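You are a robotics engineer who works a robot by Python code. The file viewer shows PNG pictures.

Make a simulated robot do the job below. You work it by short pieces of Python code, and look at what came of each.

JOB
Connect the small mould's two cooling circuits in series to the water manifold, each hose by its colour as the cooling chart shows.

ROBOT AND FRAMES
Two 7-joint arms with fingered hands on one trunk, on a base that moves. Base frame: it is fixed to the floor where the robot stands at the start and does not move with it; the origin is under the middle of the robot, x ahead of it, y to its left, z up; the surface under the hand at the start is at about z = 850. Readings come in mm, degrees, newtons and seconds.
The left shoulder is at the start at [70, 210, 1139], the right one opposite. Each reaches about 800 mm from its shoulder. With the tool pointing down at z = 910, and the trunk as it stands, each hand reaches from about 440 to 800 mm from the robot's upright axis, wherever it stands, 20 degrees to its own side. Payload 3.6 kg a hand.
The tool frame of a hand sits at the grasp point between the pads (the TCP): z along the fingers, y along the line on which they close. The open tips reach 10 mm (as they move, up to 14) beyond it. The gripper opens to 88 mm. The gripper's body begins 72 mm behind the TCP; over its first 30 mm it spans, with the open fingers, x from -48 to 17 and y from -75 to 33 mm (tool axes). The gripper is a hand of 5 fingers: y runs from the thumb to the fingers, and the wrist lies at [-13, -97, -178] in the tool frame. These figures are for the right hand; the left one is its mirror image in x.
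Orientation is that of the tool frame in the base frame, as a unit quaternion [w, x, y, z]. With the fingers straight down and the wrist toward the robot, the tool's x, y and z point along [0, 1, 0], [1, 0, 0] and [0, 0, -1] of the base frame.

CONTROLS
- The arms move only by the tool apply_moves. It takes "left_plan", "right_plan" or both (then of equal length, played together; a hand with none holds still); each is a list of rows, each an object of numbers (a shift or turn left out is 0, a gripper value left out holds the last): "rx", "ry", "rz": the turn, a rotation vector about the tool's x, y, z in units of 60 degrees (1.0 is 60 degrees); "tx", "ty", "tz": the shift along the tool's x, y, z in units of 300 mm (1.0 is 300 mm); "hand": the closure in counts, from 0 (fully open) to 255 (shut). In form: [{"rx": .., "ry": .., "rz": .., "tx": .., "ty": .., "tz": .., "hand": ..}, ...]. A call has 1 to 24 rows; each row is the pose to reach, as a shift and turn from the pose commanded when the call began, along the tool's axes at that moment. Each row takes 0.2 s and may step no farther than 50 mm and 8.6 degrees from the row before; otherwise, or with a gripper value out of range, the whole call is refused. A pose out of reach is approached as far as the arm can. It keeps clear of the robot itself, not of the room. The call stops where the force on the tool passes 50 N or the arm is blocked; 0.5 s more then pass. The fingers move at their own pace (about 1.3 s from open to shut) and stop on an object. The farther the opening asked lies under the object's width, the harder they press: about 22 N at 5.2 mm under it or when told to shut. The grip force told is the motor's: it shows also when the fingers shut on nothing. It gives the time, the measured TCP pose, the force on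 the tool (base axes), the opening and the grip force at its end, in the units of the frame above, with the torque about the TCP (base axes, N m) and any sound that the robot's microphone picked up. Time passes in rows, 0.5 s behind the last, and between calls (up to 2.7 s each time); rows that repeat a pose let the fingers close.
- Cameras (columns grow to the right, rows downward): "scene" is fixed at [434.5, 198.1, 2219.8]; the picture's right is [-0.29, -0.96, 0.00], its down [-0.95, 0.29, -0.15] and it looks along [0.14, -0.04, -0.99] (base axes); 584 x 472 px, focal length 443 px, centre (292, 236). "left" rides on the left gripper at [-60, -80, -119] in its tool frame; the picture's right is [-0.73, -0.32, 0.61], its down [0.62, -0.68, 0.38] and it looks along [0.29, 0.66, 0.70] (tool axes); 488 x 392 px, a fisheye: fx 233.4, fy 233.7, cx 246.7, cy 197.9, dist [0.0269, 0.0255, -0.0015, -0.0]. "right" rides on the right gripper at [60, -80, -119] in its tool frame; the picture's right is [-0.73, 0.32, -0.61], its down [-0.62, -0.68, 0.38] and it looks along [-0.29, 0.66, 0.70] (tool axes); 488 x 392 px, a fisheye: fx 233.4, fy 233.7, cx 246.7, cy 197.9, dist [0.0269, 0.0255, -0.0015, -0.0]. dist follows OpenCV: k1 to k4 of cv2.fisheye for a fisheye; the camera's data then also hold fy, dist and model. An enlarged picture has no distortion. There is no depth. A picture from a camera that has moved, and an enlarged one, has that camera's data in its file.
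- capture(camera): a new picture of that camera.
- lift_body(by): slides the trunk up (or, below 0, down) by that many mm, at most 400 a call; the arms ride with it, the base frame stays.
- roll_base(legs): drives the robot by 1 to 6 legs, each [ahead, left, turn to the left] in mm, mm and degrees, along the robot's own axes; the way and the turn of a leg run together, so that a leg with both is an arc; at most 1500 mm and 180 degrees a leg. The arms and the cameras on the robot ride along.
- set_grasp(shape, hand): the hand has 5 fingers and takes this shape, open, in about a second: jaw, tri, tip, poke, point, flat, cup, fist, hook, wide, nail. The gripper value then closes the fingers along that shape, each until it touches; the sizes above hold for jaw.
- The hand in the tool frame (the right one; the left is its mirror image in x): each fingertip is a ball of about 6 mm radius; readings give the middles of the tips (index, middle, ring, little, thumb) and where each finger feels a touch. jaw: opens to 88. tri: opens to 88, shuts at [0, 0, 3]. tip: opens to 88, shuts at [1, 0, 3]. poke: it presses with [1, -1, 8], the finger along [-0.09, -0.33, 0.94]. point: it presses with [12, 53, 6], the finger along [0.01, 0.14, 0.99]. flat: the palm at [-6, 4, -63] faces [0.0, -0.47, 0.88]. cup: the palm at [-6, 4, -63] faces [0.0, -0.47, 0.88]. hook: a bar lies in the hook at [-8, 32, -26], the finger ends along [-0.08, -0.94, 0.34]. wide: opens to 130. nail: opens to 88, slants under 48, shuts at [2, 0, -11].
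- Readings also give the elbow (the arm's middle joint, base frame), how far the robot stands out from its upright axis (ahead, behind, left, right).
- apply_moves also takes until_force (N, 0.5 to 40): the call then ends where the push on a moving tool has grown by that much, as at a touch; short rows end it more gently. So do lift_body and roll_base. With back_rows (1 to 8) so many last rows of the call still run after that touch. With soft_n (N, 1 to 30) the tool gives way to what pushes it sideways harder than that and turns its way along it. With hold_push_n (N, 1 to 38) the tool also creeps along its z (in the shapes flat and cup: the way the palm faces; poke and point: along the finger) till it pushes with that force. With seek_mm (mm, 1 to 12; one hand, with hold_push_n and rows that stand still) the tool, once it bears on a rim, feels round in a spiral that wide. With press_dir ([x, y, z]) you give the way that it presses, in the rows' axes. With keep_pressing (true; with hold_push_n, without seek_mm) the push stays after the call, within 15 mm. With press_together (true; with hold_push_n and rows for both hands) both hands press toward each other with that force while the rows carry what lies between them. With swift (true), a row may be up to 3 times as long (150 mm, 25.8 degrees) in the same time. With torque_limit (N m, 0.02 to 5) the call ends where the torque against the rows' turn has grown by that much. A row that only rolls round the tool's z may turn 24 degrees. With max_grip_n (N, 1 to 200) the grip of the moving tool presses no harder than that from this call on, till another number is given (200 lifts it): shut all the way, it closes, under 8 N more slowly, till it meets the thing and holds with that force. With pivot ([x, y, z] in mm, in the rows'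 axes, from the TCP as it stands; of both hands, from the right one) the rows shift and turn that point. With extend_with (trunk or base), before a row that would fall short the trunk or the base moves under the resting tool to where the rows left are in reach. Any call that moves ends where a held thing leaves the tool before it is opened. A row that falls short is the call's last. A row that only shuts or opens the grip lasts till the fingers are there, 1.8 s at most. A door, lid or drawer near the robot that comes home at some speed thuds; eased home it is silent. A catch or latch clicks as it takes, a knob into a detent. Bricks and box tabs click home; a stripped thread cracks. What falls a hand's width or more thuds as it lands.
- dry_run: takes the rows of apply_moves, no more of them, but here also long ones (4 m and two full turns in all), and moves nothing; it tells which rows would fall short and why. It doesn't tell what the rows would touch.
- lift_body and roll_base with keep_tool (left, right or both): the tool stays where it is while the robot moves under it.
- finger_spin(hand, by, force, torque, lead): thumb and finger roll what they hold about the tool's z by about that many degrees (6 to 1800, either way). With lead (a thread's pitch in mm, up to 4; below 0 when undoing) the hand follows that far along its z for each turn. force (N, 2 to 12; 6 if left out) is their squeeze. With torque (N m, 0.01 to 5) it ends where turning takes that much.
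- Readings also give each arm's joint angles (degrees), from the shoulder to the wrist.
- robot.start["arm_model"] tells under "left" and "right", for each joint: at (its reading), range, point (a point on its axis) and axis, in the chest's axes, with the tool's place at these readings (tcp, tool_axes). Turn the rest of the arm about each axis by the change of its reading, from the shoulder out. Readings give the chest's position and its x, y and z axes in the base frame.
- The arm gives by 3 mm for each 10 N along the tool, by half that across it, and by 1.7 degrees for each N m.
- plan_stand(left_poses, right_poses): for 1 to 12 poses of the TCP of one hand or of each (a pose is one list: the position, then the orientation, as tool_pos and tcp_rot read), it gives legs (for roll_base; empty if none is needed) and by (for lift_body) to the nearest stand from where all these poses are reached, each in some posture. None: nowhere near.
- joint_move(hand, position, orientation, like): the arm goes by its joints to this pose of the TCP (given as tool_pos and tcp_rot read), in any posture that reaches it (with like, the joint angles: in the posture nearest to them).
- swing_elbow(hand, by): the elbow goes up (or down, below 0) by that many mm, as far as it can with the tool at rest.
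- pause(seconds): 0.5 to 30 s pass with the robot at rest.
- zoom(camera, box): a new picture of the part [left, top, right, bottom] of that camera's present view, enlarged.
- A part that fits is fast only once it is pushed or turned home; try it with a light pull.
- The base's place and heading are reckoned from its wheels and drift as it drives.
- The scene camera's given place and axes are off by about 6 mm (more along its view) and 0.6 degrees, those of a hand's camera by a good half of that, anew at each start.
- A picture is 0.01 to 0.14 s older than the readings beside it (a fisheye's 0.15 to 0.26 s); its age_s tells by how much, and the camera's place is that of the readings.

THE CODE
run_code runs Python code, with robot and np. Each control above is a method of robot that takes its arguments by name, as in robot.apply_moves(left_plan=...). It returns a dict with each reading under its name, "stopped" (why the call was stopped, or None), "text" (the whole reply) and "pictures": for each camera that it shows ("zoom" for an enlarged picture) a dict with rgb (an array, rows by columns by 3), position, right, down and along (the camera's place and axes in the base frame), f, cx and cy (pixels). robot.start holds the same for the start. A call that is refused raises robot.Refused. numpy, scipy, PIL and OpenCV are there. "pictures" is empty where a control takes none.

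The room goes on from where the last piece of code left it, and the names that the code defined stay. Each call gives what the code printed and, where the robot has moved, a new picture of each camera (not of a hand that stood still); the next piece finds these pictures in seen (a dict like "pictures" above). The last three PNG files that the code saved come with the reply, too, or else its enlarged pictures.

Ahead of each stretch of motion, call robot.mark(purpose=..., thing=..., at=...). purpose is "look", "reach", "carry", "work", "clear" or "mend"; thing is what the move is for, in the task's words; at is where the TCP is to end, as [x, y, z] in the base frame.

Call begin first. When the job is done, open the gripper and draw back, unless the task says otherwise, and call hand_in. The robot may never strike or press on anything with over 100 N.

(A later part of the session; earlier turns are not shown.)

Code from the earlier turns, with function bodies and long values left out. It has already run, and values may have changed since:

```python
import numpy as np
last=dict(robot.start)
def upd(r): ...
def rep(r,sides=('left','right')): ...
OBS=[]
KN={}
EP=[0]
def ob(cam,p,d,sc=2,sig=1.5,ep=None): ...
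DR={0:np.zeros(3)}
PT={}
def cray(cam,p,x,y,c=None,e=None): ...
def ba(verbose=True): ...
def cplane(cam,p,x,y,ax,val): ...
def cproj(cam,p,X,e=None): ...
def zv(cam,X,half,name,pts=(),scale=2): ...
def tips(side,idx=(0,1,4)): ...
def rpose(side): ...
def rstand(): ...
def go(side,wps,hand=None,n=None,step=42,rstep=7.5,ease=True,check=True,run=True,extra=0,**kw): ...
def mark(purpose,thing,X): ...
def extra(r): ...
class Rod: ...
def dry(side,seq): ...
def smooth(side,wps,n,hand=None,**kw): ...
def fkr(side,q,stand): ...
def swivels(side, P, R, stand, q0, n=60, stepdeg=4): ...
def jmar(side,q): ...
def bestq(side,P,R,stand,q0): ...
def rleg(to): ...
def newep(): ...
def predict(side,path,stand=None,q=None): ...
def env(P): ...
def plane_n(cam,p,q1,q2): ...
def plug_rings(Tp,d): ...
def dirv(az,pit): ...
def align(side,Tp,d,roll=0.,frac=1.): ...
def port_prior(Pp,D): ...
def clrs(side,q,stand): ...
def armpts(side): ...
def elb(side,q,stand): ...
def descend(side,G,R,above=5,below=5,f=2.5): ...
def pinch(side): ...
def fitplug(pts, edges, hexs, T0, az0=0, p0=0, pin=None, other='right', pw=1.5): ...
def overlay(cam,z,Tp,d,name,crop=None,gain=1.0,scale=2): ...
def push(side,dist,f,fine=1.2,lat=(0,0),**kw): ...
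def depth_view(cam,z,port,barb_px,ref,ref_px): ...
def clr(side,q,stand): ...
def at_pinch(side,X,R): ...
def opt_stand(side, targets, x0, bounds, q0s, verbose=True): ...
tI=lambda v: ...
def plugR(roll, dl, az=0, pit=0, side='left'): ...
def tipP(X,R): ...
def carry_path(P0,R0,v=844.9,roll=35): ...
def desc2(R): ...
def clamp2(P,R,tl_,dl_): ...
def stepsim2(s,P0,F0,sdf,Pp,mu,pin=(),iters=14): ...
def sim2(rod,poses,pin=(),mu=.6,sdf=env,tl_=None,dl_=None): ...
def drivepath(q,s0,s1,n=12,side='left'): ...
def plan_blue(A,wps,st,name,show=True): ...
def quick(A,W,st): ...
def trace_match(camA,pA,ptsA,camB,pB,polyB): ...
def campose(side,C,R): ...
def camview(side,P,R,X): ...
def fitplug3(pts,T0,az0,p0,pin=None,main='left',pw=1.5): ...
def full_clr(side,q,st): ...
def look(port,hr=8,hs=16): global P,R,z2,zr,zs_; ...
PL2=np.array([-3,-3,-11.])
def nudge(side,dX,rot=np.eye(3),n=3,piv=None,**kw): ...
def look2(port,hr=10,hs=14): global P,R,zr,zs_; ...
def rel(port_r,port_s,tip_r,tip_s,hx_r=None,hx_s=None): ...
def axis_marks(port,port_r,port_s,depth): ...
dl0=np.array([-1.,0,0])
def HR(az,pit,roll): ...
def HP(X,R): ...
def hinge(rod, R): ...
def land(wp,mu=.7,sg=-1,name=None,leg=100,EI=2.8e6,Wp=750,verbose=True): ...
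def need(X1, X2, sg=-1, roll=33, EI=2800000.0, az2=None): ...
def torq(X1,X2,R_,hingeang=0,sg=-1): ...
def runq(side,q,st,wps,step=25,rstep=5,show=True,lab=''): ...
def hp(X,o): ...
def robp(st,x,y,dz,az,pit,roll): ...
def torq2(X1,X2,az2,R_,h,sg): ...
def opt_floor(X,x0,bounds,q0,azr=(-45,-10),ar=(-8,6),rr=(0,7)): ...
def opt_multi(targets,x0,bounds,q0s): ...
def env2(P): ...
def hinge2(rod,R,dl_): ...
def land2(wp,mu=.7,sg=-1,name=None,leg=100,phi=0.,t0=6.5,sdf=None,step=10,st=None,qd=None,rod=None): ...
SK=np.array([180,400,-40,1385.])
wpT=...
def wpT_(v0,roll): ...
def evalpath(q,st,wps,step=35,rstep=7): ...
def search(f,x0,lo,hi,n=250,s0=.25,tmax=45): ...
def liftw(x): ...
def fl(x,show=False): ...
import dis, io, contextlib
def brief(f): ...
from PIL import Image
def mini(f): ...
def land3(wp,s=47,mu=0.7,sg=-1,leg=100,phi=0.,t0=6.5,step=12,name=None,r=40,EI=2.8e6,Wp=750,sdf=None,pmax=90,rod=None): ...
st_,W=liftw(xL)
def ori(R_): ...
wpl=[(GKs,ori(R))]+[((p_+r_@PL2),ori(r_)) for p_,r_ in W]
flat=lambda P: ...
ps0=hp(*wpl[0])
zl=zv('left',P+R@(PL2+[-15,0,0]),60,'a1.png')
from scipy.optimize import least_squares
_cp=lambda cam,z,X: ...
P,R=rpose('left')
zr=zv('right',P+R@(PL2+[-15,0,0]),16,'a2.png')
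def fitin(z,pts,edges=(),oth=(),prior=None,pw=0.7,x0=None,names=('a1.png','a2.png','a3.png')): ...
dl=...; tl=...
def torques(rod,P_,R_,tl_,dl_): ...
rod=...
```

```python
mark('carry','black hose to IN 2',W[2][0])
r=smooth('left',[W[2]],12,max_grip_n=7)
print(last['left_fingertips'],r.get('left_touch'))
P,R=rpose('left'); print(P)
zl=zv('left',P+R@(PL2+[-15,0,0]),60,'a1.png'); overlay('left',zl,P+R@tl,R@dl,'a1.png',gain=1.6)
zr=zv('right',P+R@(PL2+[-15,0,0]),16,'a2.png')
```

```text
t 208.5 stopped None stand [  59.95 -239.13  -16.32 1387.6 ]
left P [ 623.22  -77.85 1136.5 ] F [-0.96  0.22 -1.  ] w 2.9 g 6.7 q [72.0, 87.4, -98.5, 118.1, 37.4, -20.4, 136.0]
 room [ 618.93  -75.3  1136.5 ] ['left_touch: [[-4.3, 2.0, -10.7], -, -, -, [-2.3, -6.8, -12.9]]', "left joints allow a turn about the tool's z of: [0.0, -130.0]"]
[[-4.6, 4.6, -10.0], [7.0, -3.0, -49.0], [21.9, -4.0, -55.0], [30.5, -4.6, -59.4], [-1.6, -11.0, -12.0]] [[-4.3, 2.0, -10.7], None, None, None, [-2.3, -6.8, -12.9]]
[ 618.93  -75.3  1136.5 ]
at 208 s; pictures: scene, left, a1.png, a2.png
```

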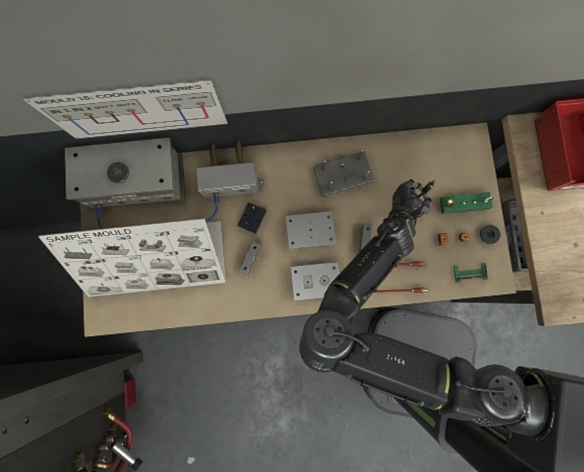

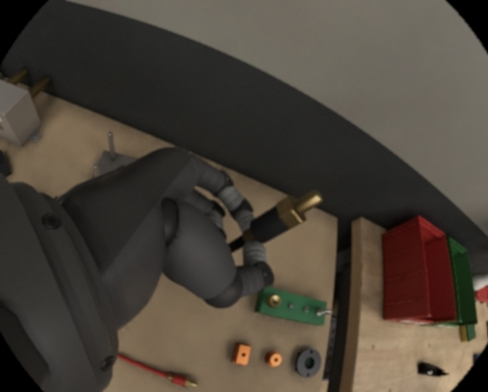

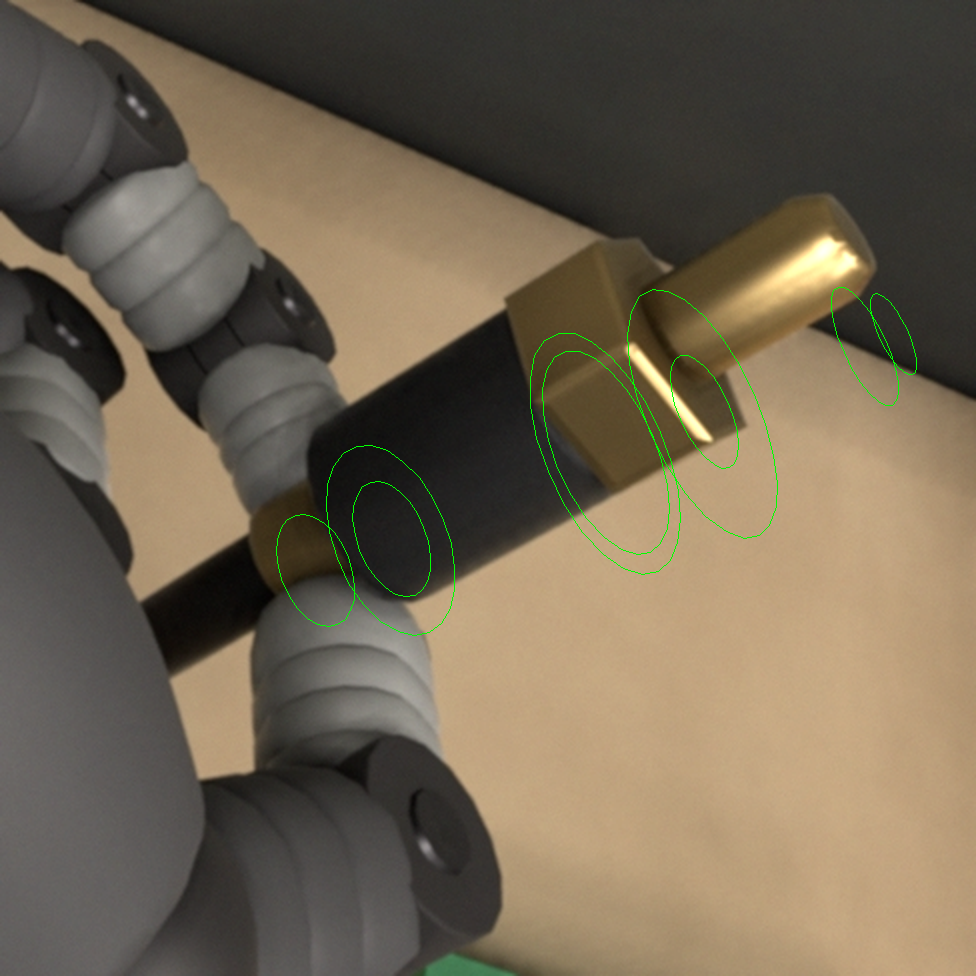

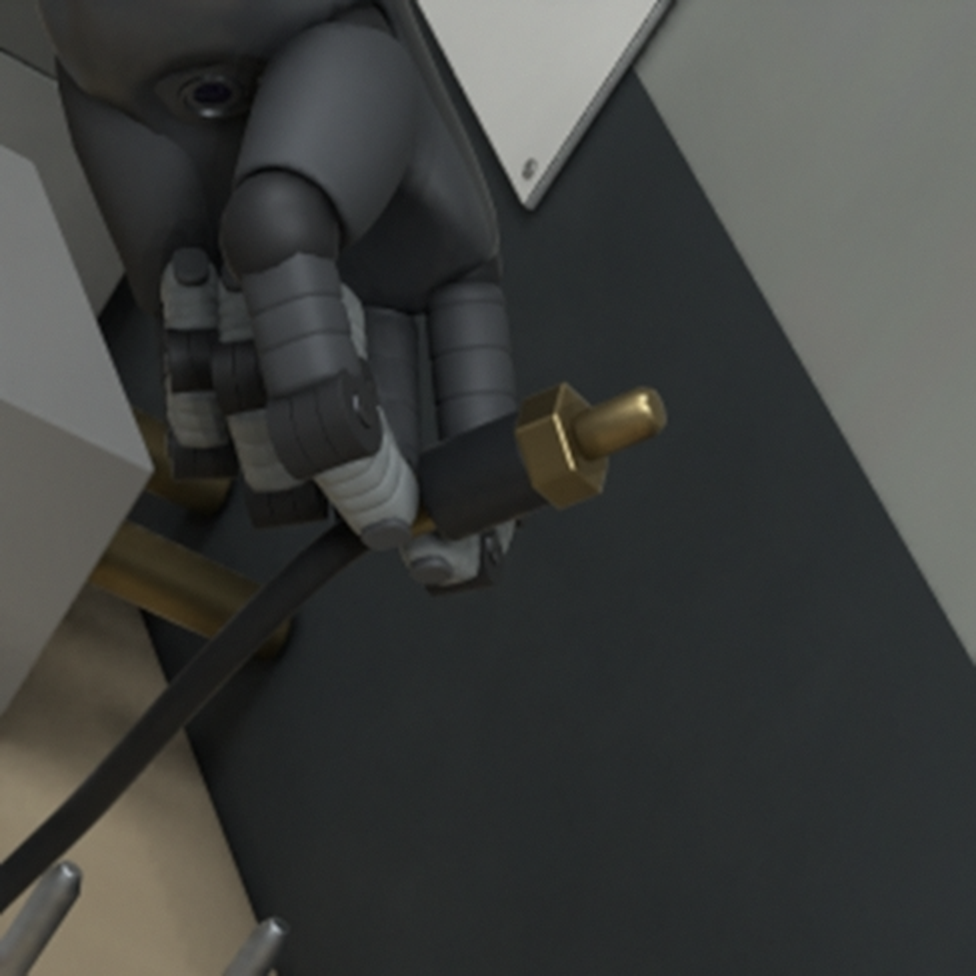

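```python
tl,dl=fitin(zl,[(0,850,232),(14,685,335)],edges=[(6,4.1,750,224),(6,4.1,810,325),(30,7.5,440,350),(30,7.5,510,548),(46,4.5,275,500)],oth=[('right',zr,[(0,655,410),(14,585,437),(42,445,492)])],prior=(-3.5,-2.8,-11.5))
q0=np.array(last['left_joint angles']); st=rstand(); print(st)
print([(j['range']) for j in robot.start['arm_model']['left']['joints']] if 'joints' in robot.start['arm_model']['left'] else robot.start['arm_model']['left'].keys())
qL=runq('left',q0,st,W[3:])
for q in qL[::2]: print(q.round(),round(jmar('left',q)))
print(dry('left',[W[3:]]) if False else '')
go('left',W[3:],run=False)
```

```text
s47 [ -5.1  -0.8 -12. ] yaw(+y) -10.1 nose-up 1.5 tip [-51.3  -9.  -13.3] cost 6.3 room az/pit [-48.8  58.5]
[  56.67 -240.09  -15.96 1387.6 ]
dict_keys(['at', 'range', 'point', 'axis', 'slides', 'tcp', 'tool_axes'])
 jm 12 card 376 mould 551 wall 232 err 0.0 q [ 62. 121. -61. 127.  53. -30. 145.]
[ 73.  90. -97. 121.  33. -19. 138.] 23
[ 75.  96. -96. 125.  24. -15. 143.] 19
[ 82. 102. -99. 126.  14.  -9. 149.] 18
[ 80. 106. -94. 128.  15. -11. 151.] 16
[ 73. 111. -81. 131.  27. -18. 149.] 13
[ 68. 115. -71. 131.  38. -23. 147.] 13
[ 64. 119. -64. 129.  48. -28. 146.] 15

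10 every row is in reach
at 208 s; pictures: scene, a1.png, a2.png
```

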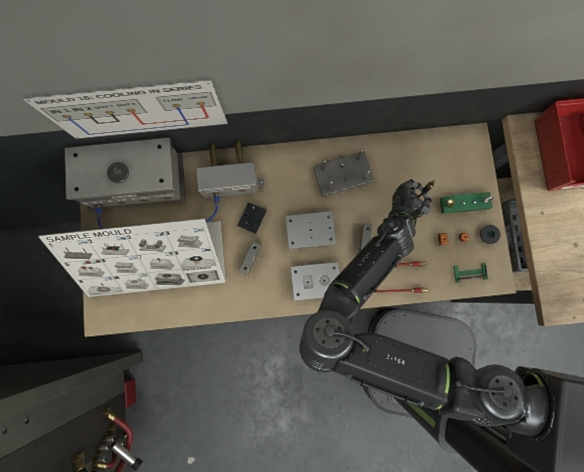

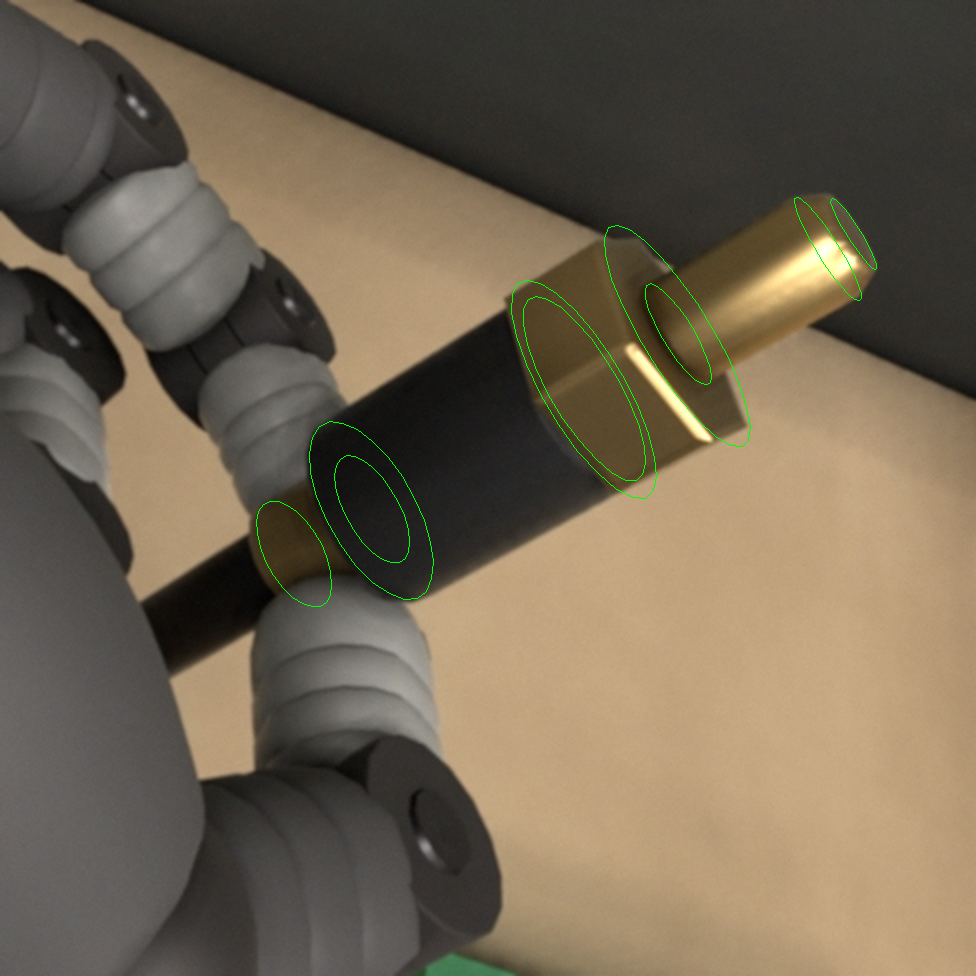

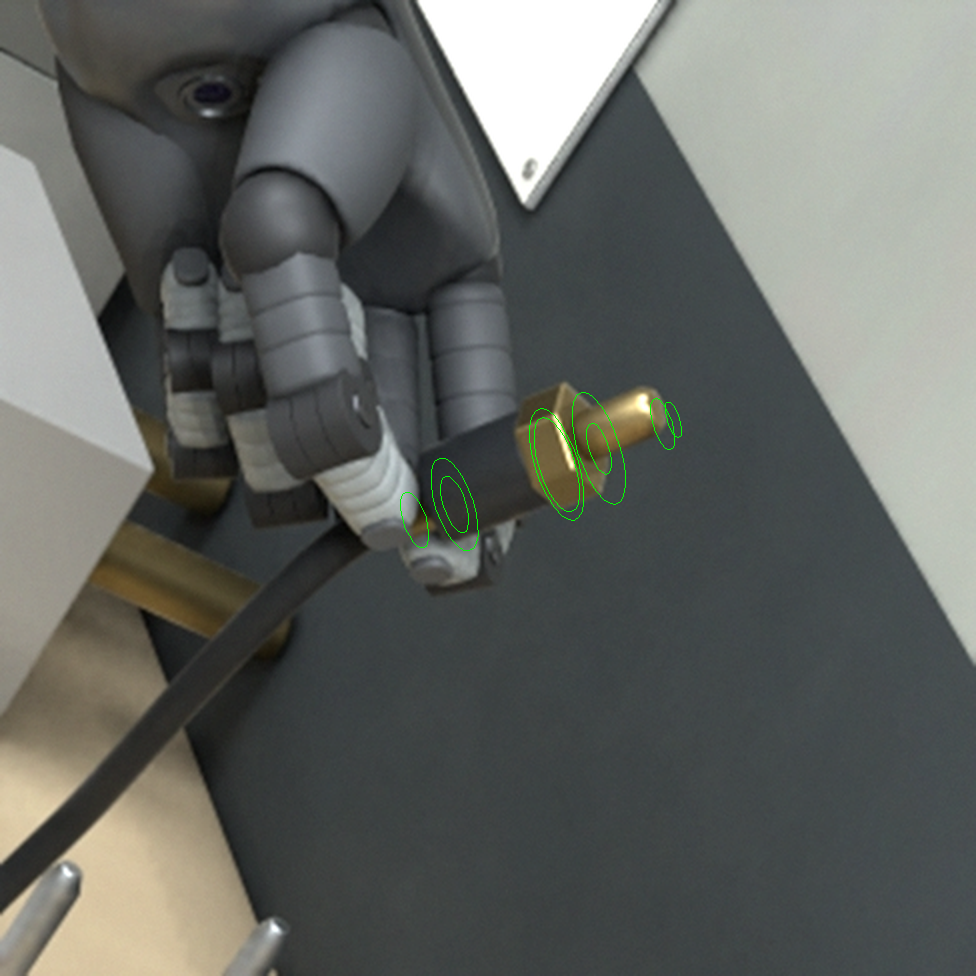

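```python
mark('carry','black hose to IN 2',W[4][0])
r=smooth('left',W[3:],20)
print(last['left_fingertips'],r.get('left_touch'))
P,R=rpose('left'); print(P,rstand())
zl=zv('left',P+R@(PL2+[-15,0,0]),60,'a1.png'); overlay('left',zl,P+R@tl,R@dl,'a1.png',gain=1.6)
zr=zv('right',P+[0,0,-180],90,'a2.png')
```

```text
t 213.0 stopped None stand [  60.31 -238.85  -16.32 1389.9 ]
left P [ 616.36  113.12 1382.9 ] F [-0.12  0.59  0.8 ] w 3.0 g 7.0 q [70.3, 119.9, -66.0, 127.4, 54.7, -32.6, 139.8]
 room [ 610.88  115.61 1382.9 ] ['left_touch: [[-4.2, 1.6, -12.1], -, -, -, [-1.9, -6.6, -13.1]]', "left joints allow a turn about the tool's z of: [160.0, -130.0]"]
[[-4.6, 4.6, -10.0], [7.0, -3.0, -49.0], [21.9, -4.0, -55.0], [30.5, -4.6, -59.4], [-1.6, -11.0, -12.0]] [[-4.2, 1.6, -12.1], None, None, None, [-1.9, -6.6, -13.1]]
[ 610.88  115.61 1382.9 ] [  57.03 -239.81  -15.96 1389.9 ]
at 216 s; pictures: scene, left, a1.png, a2.png
```

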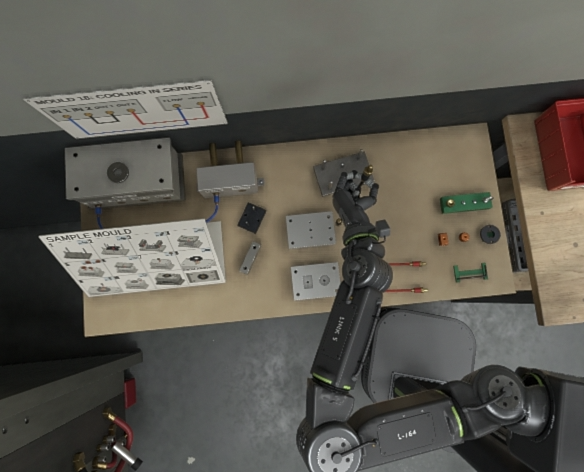

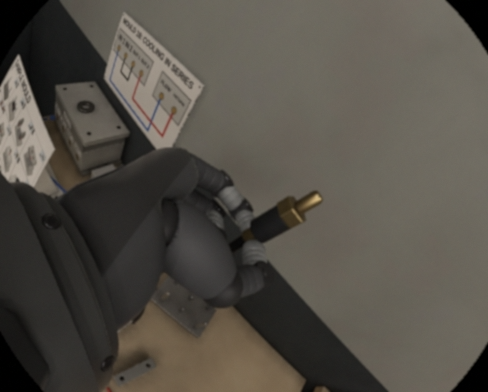

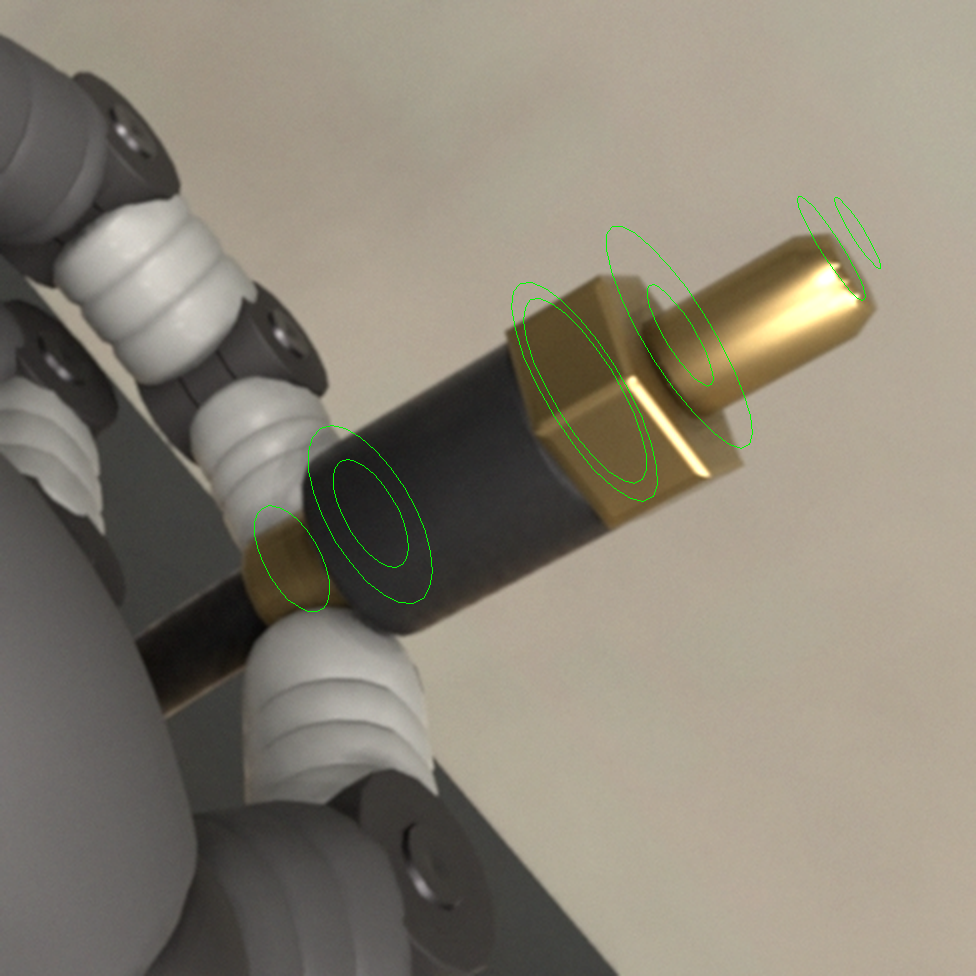

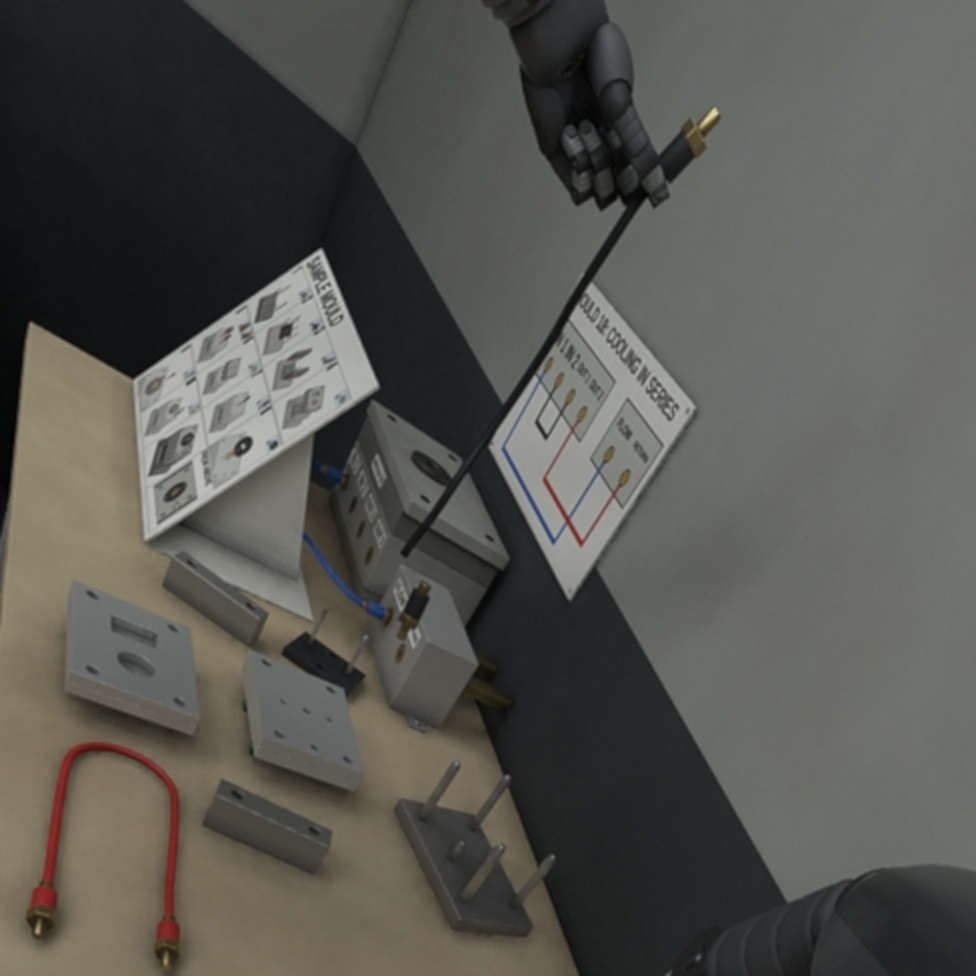

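```python
Xe=cplane('right',zr,415/2,575/2,1,110); print(Xe)
z1=zv('right',Xe,20,'a1.png')
z2=zv('scene',Xe,20,'a2.png')
z3=zv('right',P+[0,0,-180],90,'a3.png')
```

```text
[ 580.01  110.   1098.98]
at 222 s; pictures: a1.png, a2.png, a3.png
```

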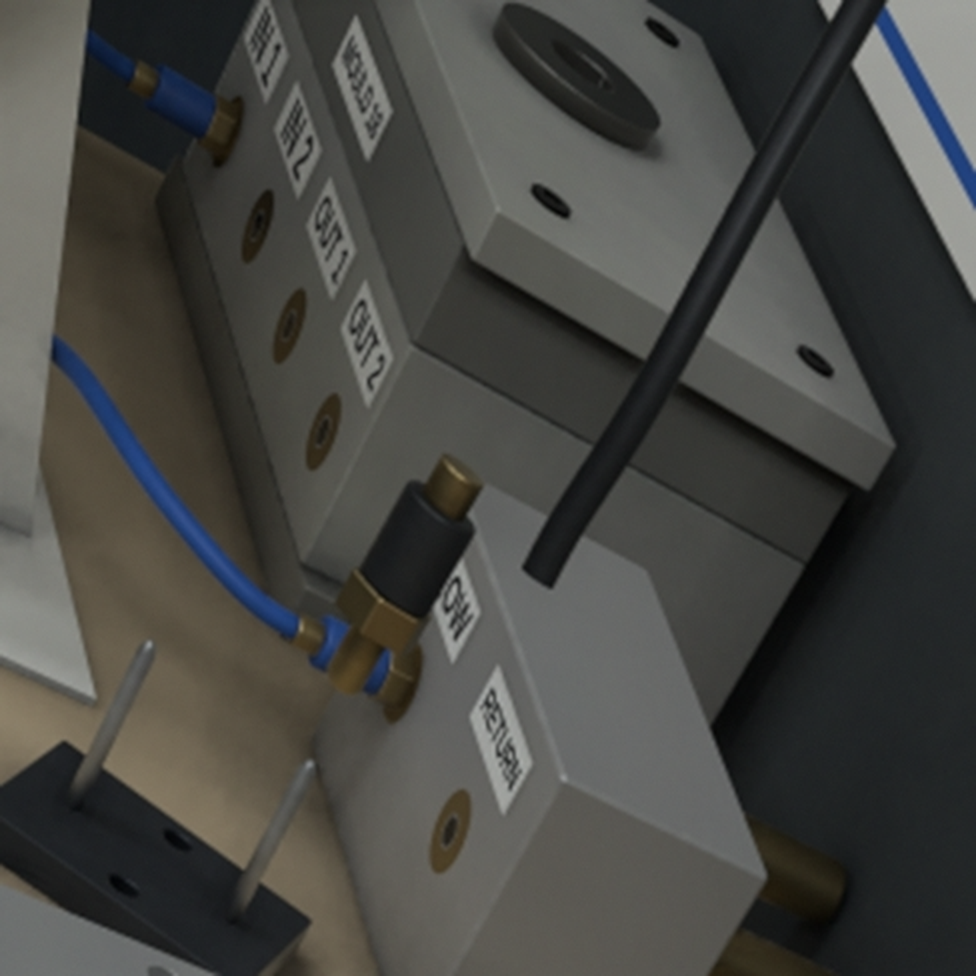

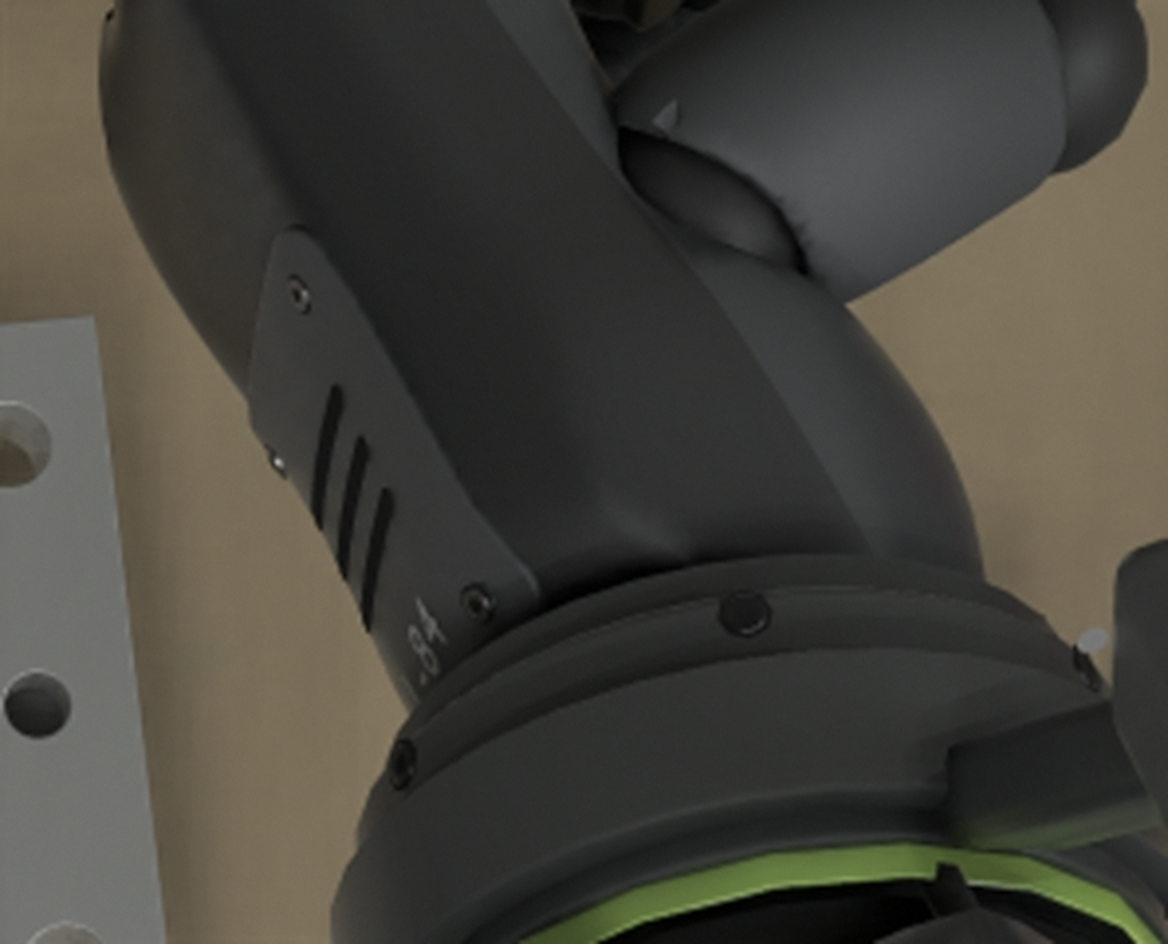

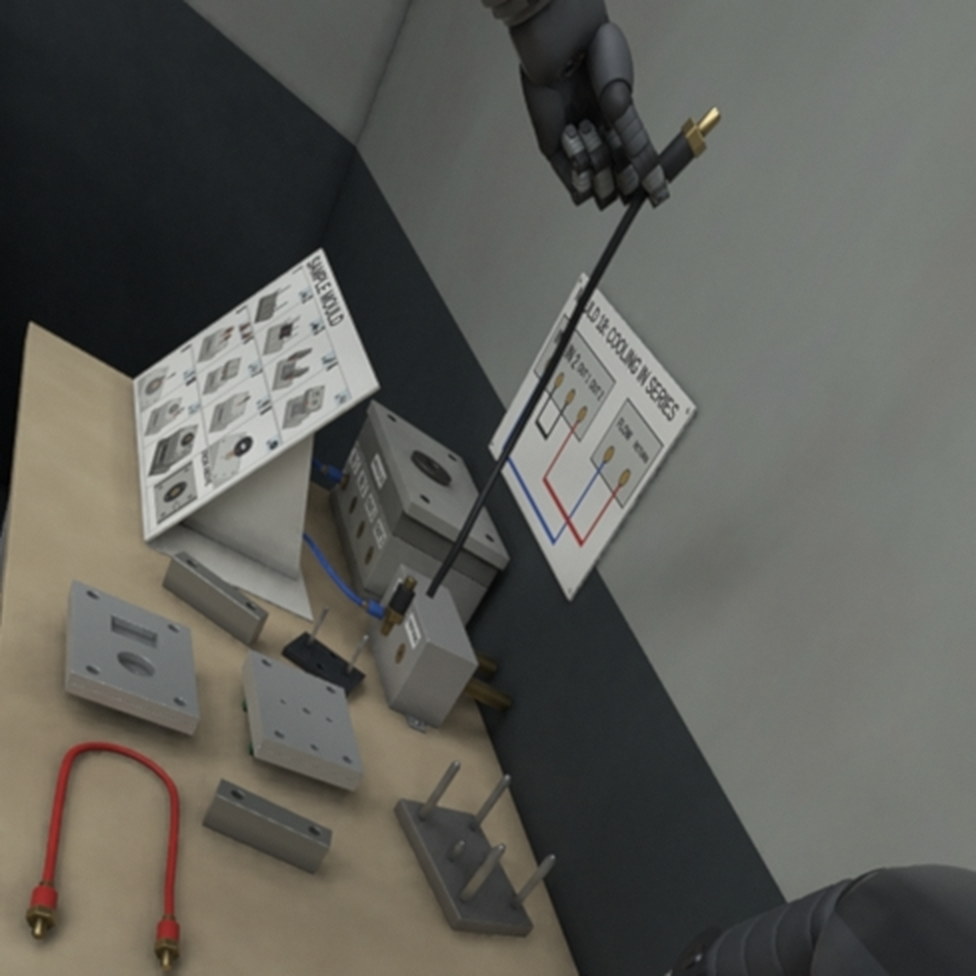

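```python
mini(drivepath); mini(rleg)
q0=np.array(last['left_joint angles']); st=rstand(); print(st,rleg(SK[:3]))
for s_ in drivepath(q0,st,np.r_[SK[:3],st[3]]):
    s_=np.array(s_) if not isinstance(s_,tuple) else s_
    try:
        Pq,Rq=fkr('left',q0,s_); print(np.round(s_),(Pq+Rq@PL2).round(),full_clr('left',q0,s_), clrs('left',q0,s_)['wall'])
    except Exception as e: print(s_)
```

```text
build_list:0 =>out
 np .radians|self s1 2 [] s0 2 [] - call1 store_fast_load_fast:th, s1
 None 2 binary_slice: s0 None 2 binary_slice: - =>D
 np .linspace|self 0 1 n 1 + call3 1 None binary_slice: get_iter: for_iter:to L4 =>t
 abs th call1 0.0001 compare_op:bool(>) pop_jump_if_false:to L2 np .sin|self load_fast_load_fast:th, t * 2 / call1 np .sin|self th 2 / call1 / jump_forward:to L3 t =>k
 s0 None 2 binary_slice: k Rz np .degrees|self load_fast_load_fast:th, t 1 - * 2 / call1 call1 None 2 build_slice:2 None 2 build_slice:2 build_tuple:2 [] D @ * + store_fast_load_fast:p, out
 .append|self np .r_ load_fast_load_fast:p, s0 2 [] np .degrees|self th call1 t * + s1 3 [] build_tuple:3 [] call1 pop_top:
 jump_backward:to L1 end_for: pop_top:
 out return_value:
DR EP 0 [] [] =>e
 odo to 0 [] to 1 [] 0 build_list:3 call1 =>p
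 leg p 0 [] p 1 [] to 2 [] e 2 [] - build_tuple:3 call1 return_value:
[  57.03 -239.81  -15.96 1389.9 ] [-192.9909340896841, 627.3081310655981, -24.039507956132596]
[  57. -185.  -18. 1390.] [ 612.  155. 1390.] (348, 522, 18) (253, 4)
[  59. -130.  -20. 1390.] [ 625.  190. 1390.] (322, 494, 18) (238, 4)
[  62.  -76.  -22. 1390.] [ 640.  225. 1390.] (299, 467, 18) (222, 4)
[  68.  -21.  -24. 1390.] [ 656.  259. 1390.] (280, 443, 18) (205, 4)
[  75.   33.  -26. 1390.] [ 673.  293. 1390.] (266, 420, 18) (186, 4)
[  85.   87.  -28. 1390.] [ 691.  325. 1390.] (257, 400, 18) (166, 4)
[  96.  140.  -30. 1390.] [ 710.  358. 1390.] (253, 383, 18) (146, 4)
[ 109.  193.  -32. 1390.] [ 730.  389. 1390.] (254, 369, 18) (124, 4)
[ 124.  246.  -34. 1390.] [ 752.  420. 1390.] (261, 359, 18) (101, 4)
[ 141.  298.  -36. 1390.] [ 774.  450. 1390.] (270, 351, 18) (77, 4)
[ 160.  349.  -38. 1390.] [ 798.  479. 1390.] (273, 345, 18) (52, 4)
[ 180.  400.  -40. 1390.] [ 822.  507. 1390.] (276, 342, 18) (26, 4)
at 222 s; pictures: none, as the robot has not moved
```

```python
Pq,Rq=fkr('left',q0,np.r_[SK[:3],st[3]])
mark('carry','black hose to IN 2',Pq)
r=upd(robot.roll_base(legs=[rleg(SK[:3])])); rep(r); extra(r); newep()
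print(rstand(),rpose('left')[0],last['left_fingertips'],last['left_width'])
mini(ob); print(len(OBS),list(KN) if not isinstance(KN,dict) else list(KN.keys()))
```

```text
t 226.1 stopped None stand [ 186.05  403.06  -40.47 1389.5 ]
left P [ 836.19  496.73 1381.2 ] F [ 1.    0.09 -0.9 ] w 3.2 g 6.6 q [70.3, 119.8, -66.1, 127.3, 54.6, -32.7, 139.9]
right P [ 356.04  -15.31 1259.6 ] F [-0.17  0.88  0.3 ] w 45.7 g 0.0 q [108.5, 80.8, -105.9, 121.6, 128.0, -52.1, -40.3]
[ 178.77  402.87  -40.11 1389.5 ] [ 828.32  500.58 1381.2 ] [[-4.6, 4.6, -10.0], [7.0, -3.0, -49.0], [21.9, -4.0, -55.0], [30.5, -4.6, -59.4], [-1.6, -11.0, -12.0]] 3.2
d .items|self call0 get_iter: for_iter:to L6 unpack_sequence: =>k
 unpack_sequence: store_fast_store_fast:x, y
 load_fast_load_fast:sig, k KN contains_op: pop_jump_if_false:to L2 2.5 jump_forward:to L3 1 * =>s
 OBS .append|self load_fast_load_fast:cam, p load_fast_load_fast:k, x sc / load_fast_load_fast:y, sc / load_fast_load_fast:s, p 'f' [] / ep pop_jump_if_not_none:to L4 EP 0 [] jump_forward:to L5 ep build_tuple:7 call1 pop_top:
 jump_backward:to L1 end_for: pop_top:
 return_const:None
209 ['r1_0', 'r1_1', 'r1_4', 'l1_0', 'l1_1', 'l1_2', 'l2_0', 'l2_1', 'l2_4']
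at 226 s; pictures: scene, right, left
```

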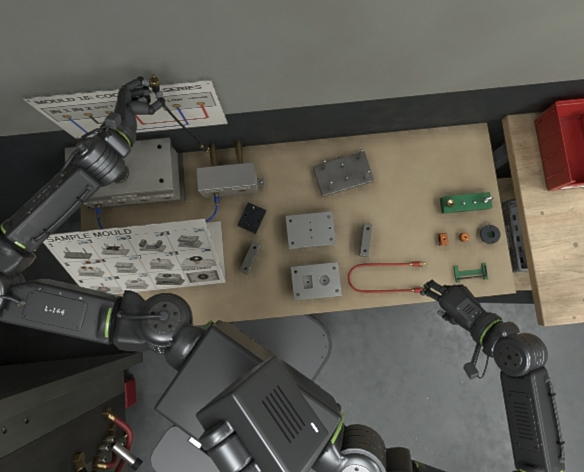

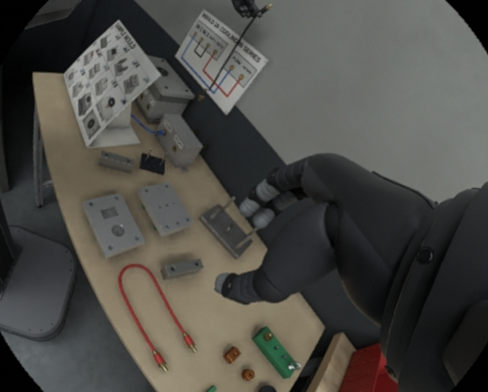

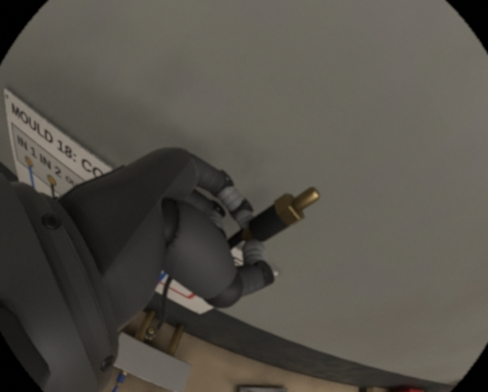

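```python
names=['RET','bp1','bp2','P1','P2','P3','pin','ph1','ph2','ph3','ph4','bar1','bar2','mtr','mbr','ctr','r1T','r2T','bush','bolt']
za=zv('right',np.array([690,330,900.]),50,'a1.png',pts=[PT[k] for k in names])
zb_=zv('right',np.array([600,-20,900.]),90,'a2.png',pts=[PT[k] for k in names])
for k in names: print(k,(cproj('right',za,PT[k])[0]*2).round(),(cproj('right',zb_,PT[k])[0]*2).round())
P,R=rpose('left')
zs=zv('scene',P+[0,0,-150],55,'a3.png',pts=[t[:3] for t in tips('left')])
```

```text
RET [522. 362.] [ 338. -170.]
bp1 [449. 403.] [ 302. -150.]
bp2 [301. 354.] [ 228. -174.]
P1 [1054.  796.] [602.  45.]
P2 [955. 862.] [553.  78.]
P3 [1270. 1033.] [710. 163.]
pin [1190. 1123.] [670. 208.]
ph1 [460. 697.] [307.  -4.]
ph2 [525. 846.] [339.  70.]
ph3 [461. 862.] [308.  78.]
ph4 [266. 735.] [211.  15.]
bar1 [ 73. 457.] [ 115. -123.]
bar2 [-185.  382.] [ -13. -160.]
mtr [643. 358.] [ 398. -172.]
mbr [534. 530.] [344. -87.]
ctr [ 336. -385.] [ 245. -542.]
r1T [ 661. 2323.] [407. 804.]
r2T [ 321. 2635.] [238. 960.]
bush [1370. 2101.] [760. 694.]
bolt [623. 541.] [388. -81.]
at 232 s; pictures: a1.png, a2.png, a3.png
```

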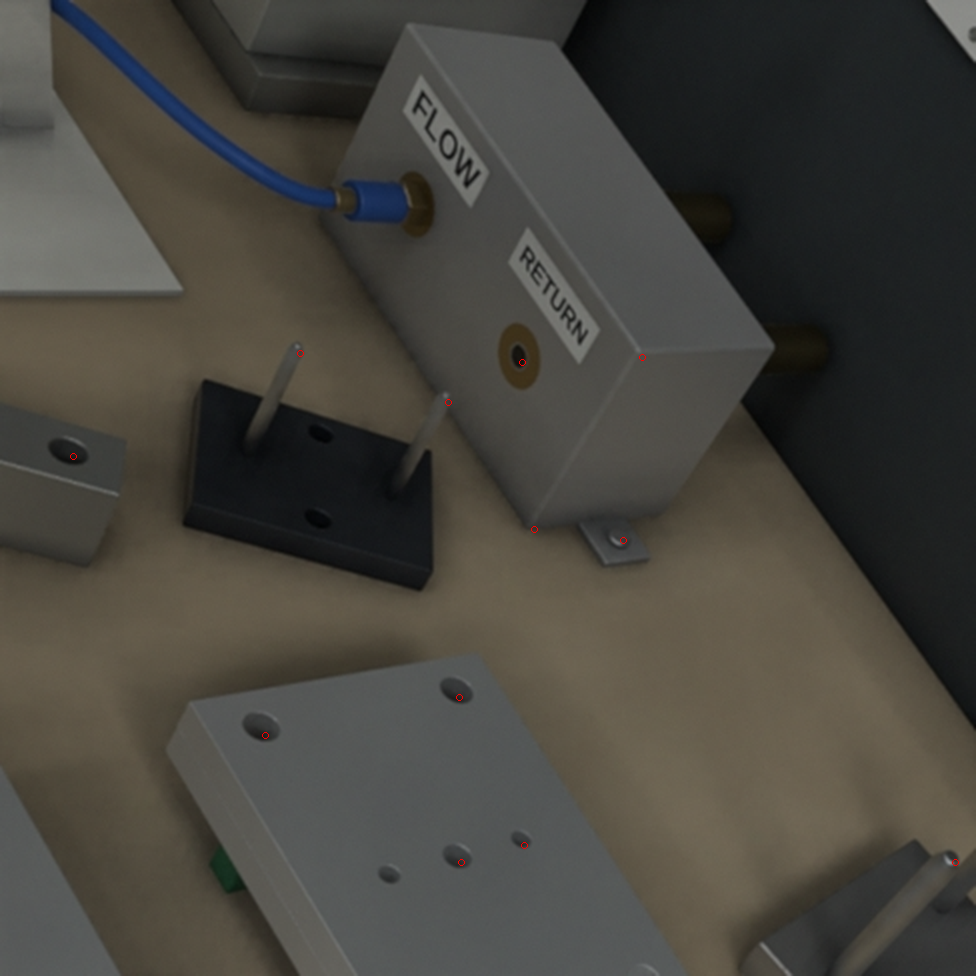

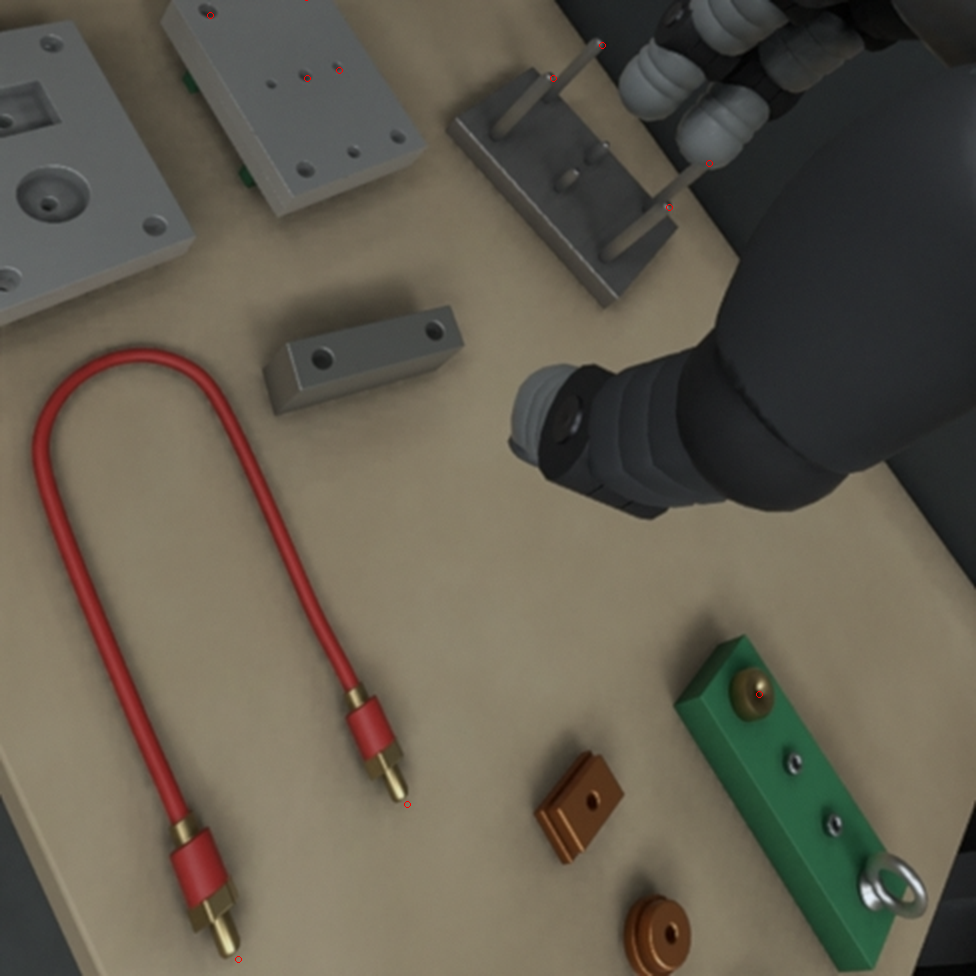

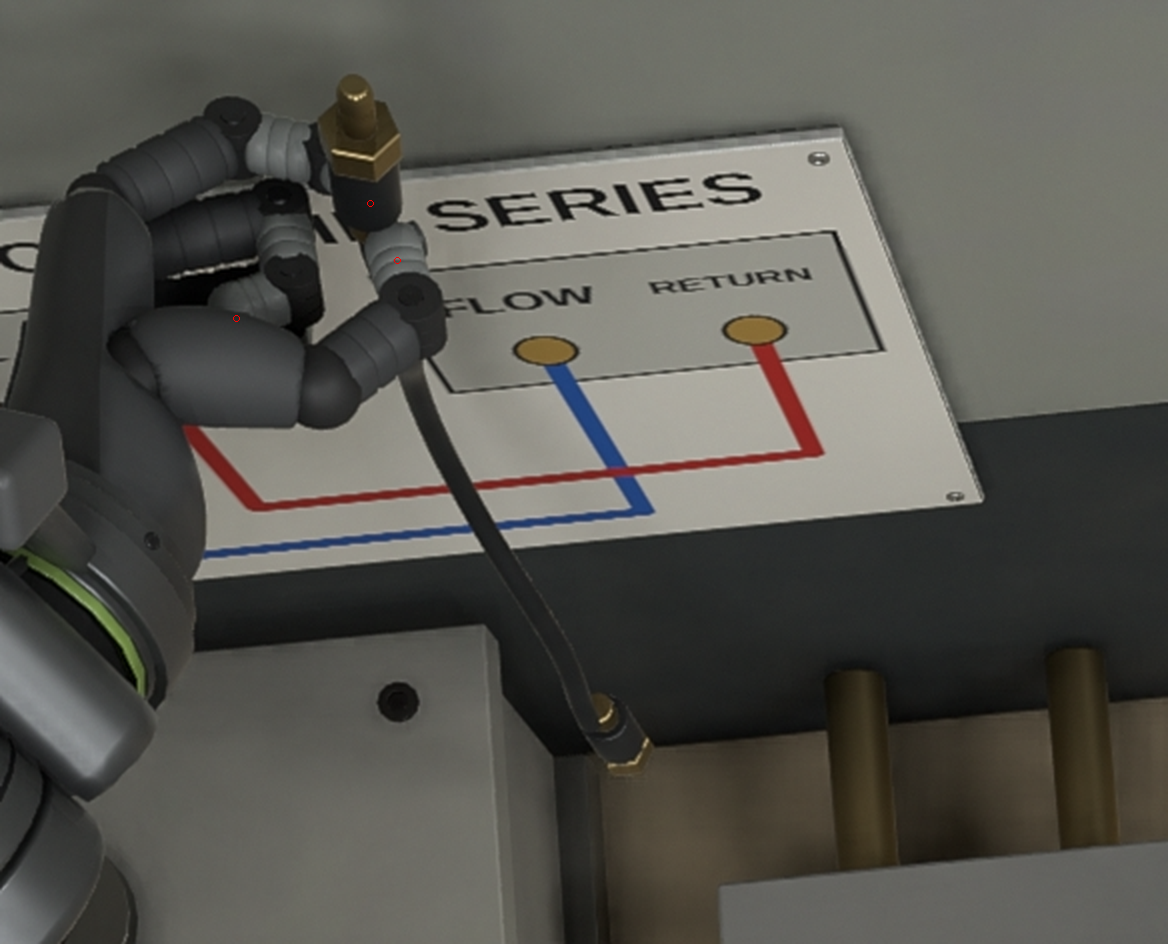

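```python
ob('right',za,{'RET':(519,356),'bp1':(446,396),'bp2':(297,346),'P2':(951,859),'ph1':(456,690),'ph2':(521,839),'ph3':(457,855),'ph4':(261,727),'bar1':(68,450),'mtr':(640,352),'bolt':(619,537)})
ob('right',zb_,{'P1':(598,43),'pin':(665,204),'r1T':(400,798),'r2T':(230,952),'bush':(757,686)})
ba(verbose=False)
print(rstand(),DR[EP[0]]); P,R=rpose('left'); print(P)
ims=[]
for i in range(4):
    z=zv('right',P+[0,0,-190],55,f'b{i}.png',scale=1); ims.append(z['rgb'])
Image.fromarray(np.vstack([np.hstack(ims[:2]),np.hstack(ims[2:])])).save('a1.png')
zs=zv('scene',P+[0,0,-150],55,'a3.png',pts=[t[:3] for t in tips('left')])
zl=zv('left',P+R@(PL2+[-15,0,0]),60,'a2.png'); overlay('left',zl,P+R@tl,R@dl,'a2.png',gain=1.6)
```

```text
[ 178.51  399.72  -40.09 1389.5 ] [-7.52 -1.26  0.38]
[ 828.02  497.69 1381.2 ]
at 241 s; pictures: a1.png, a3.png, a2.png
```

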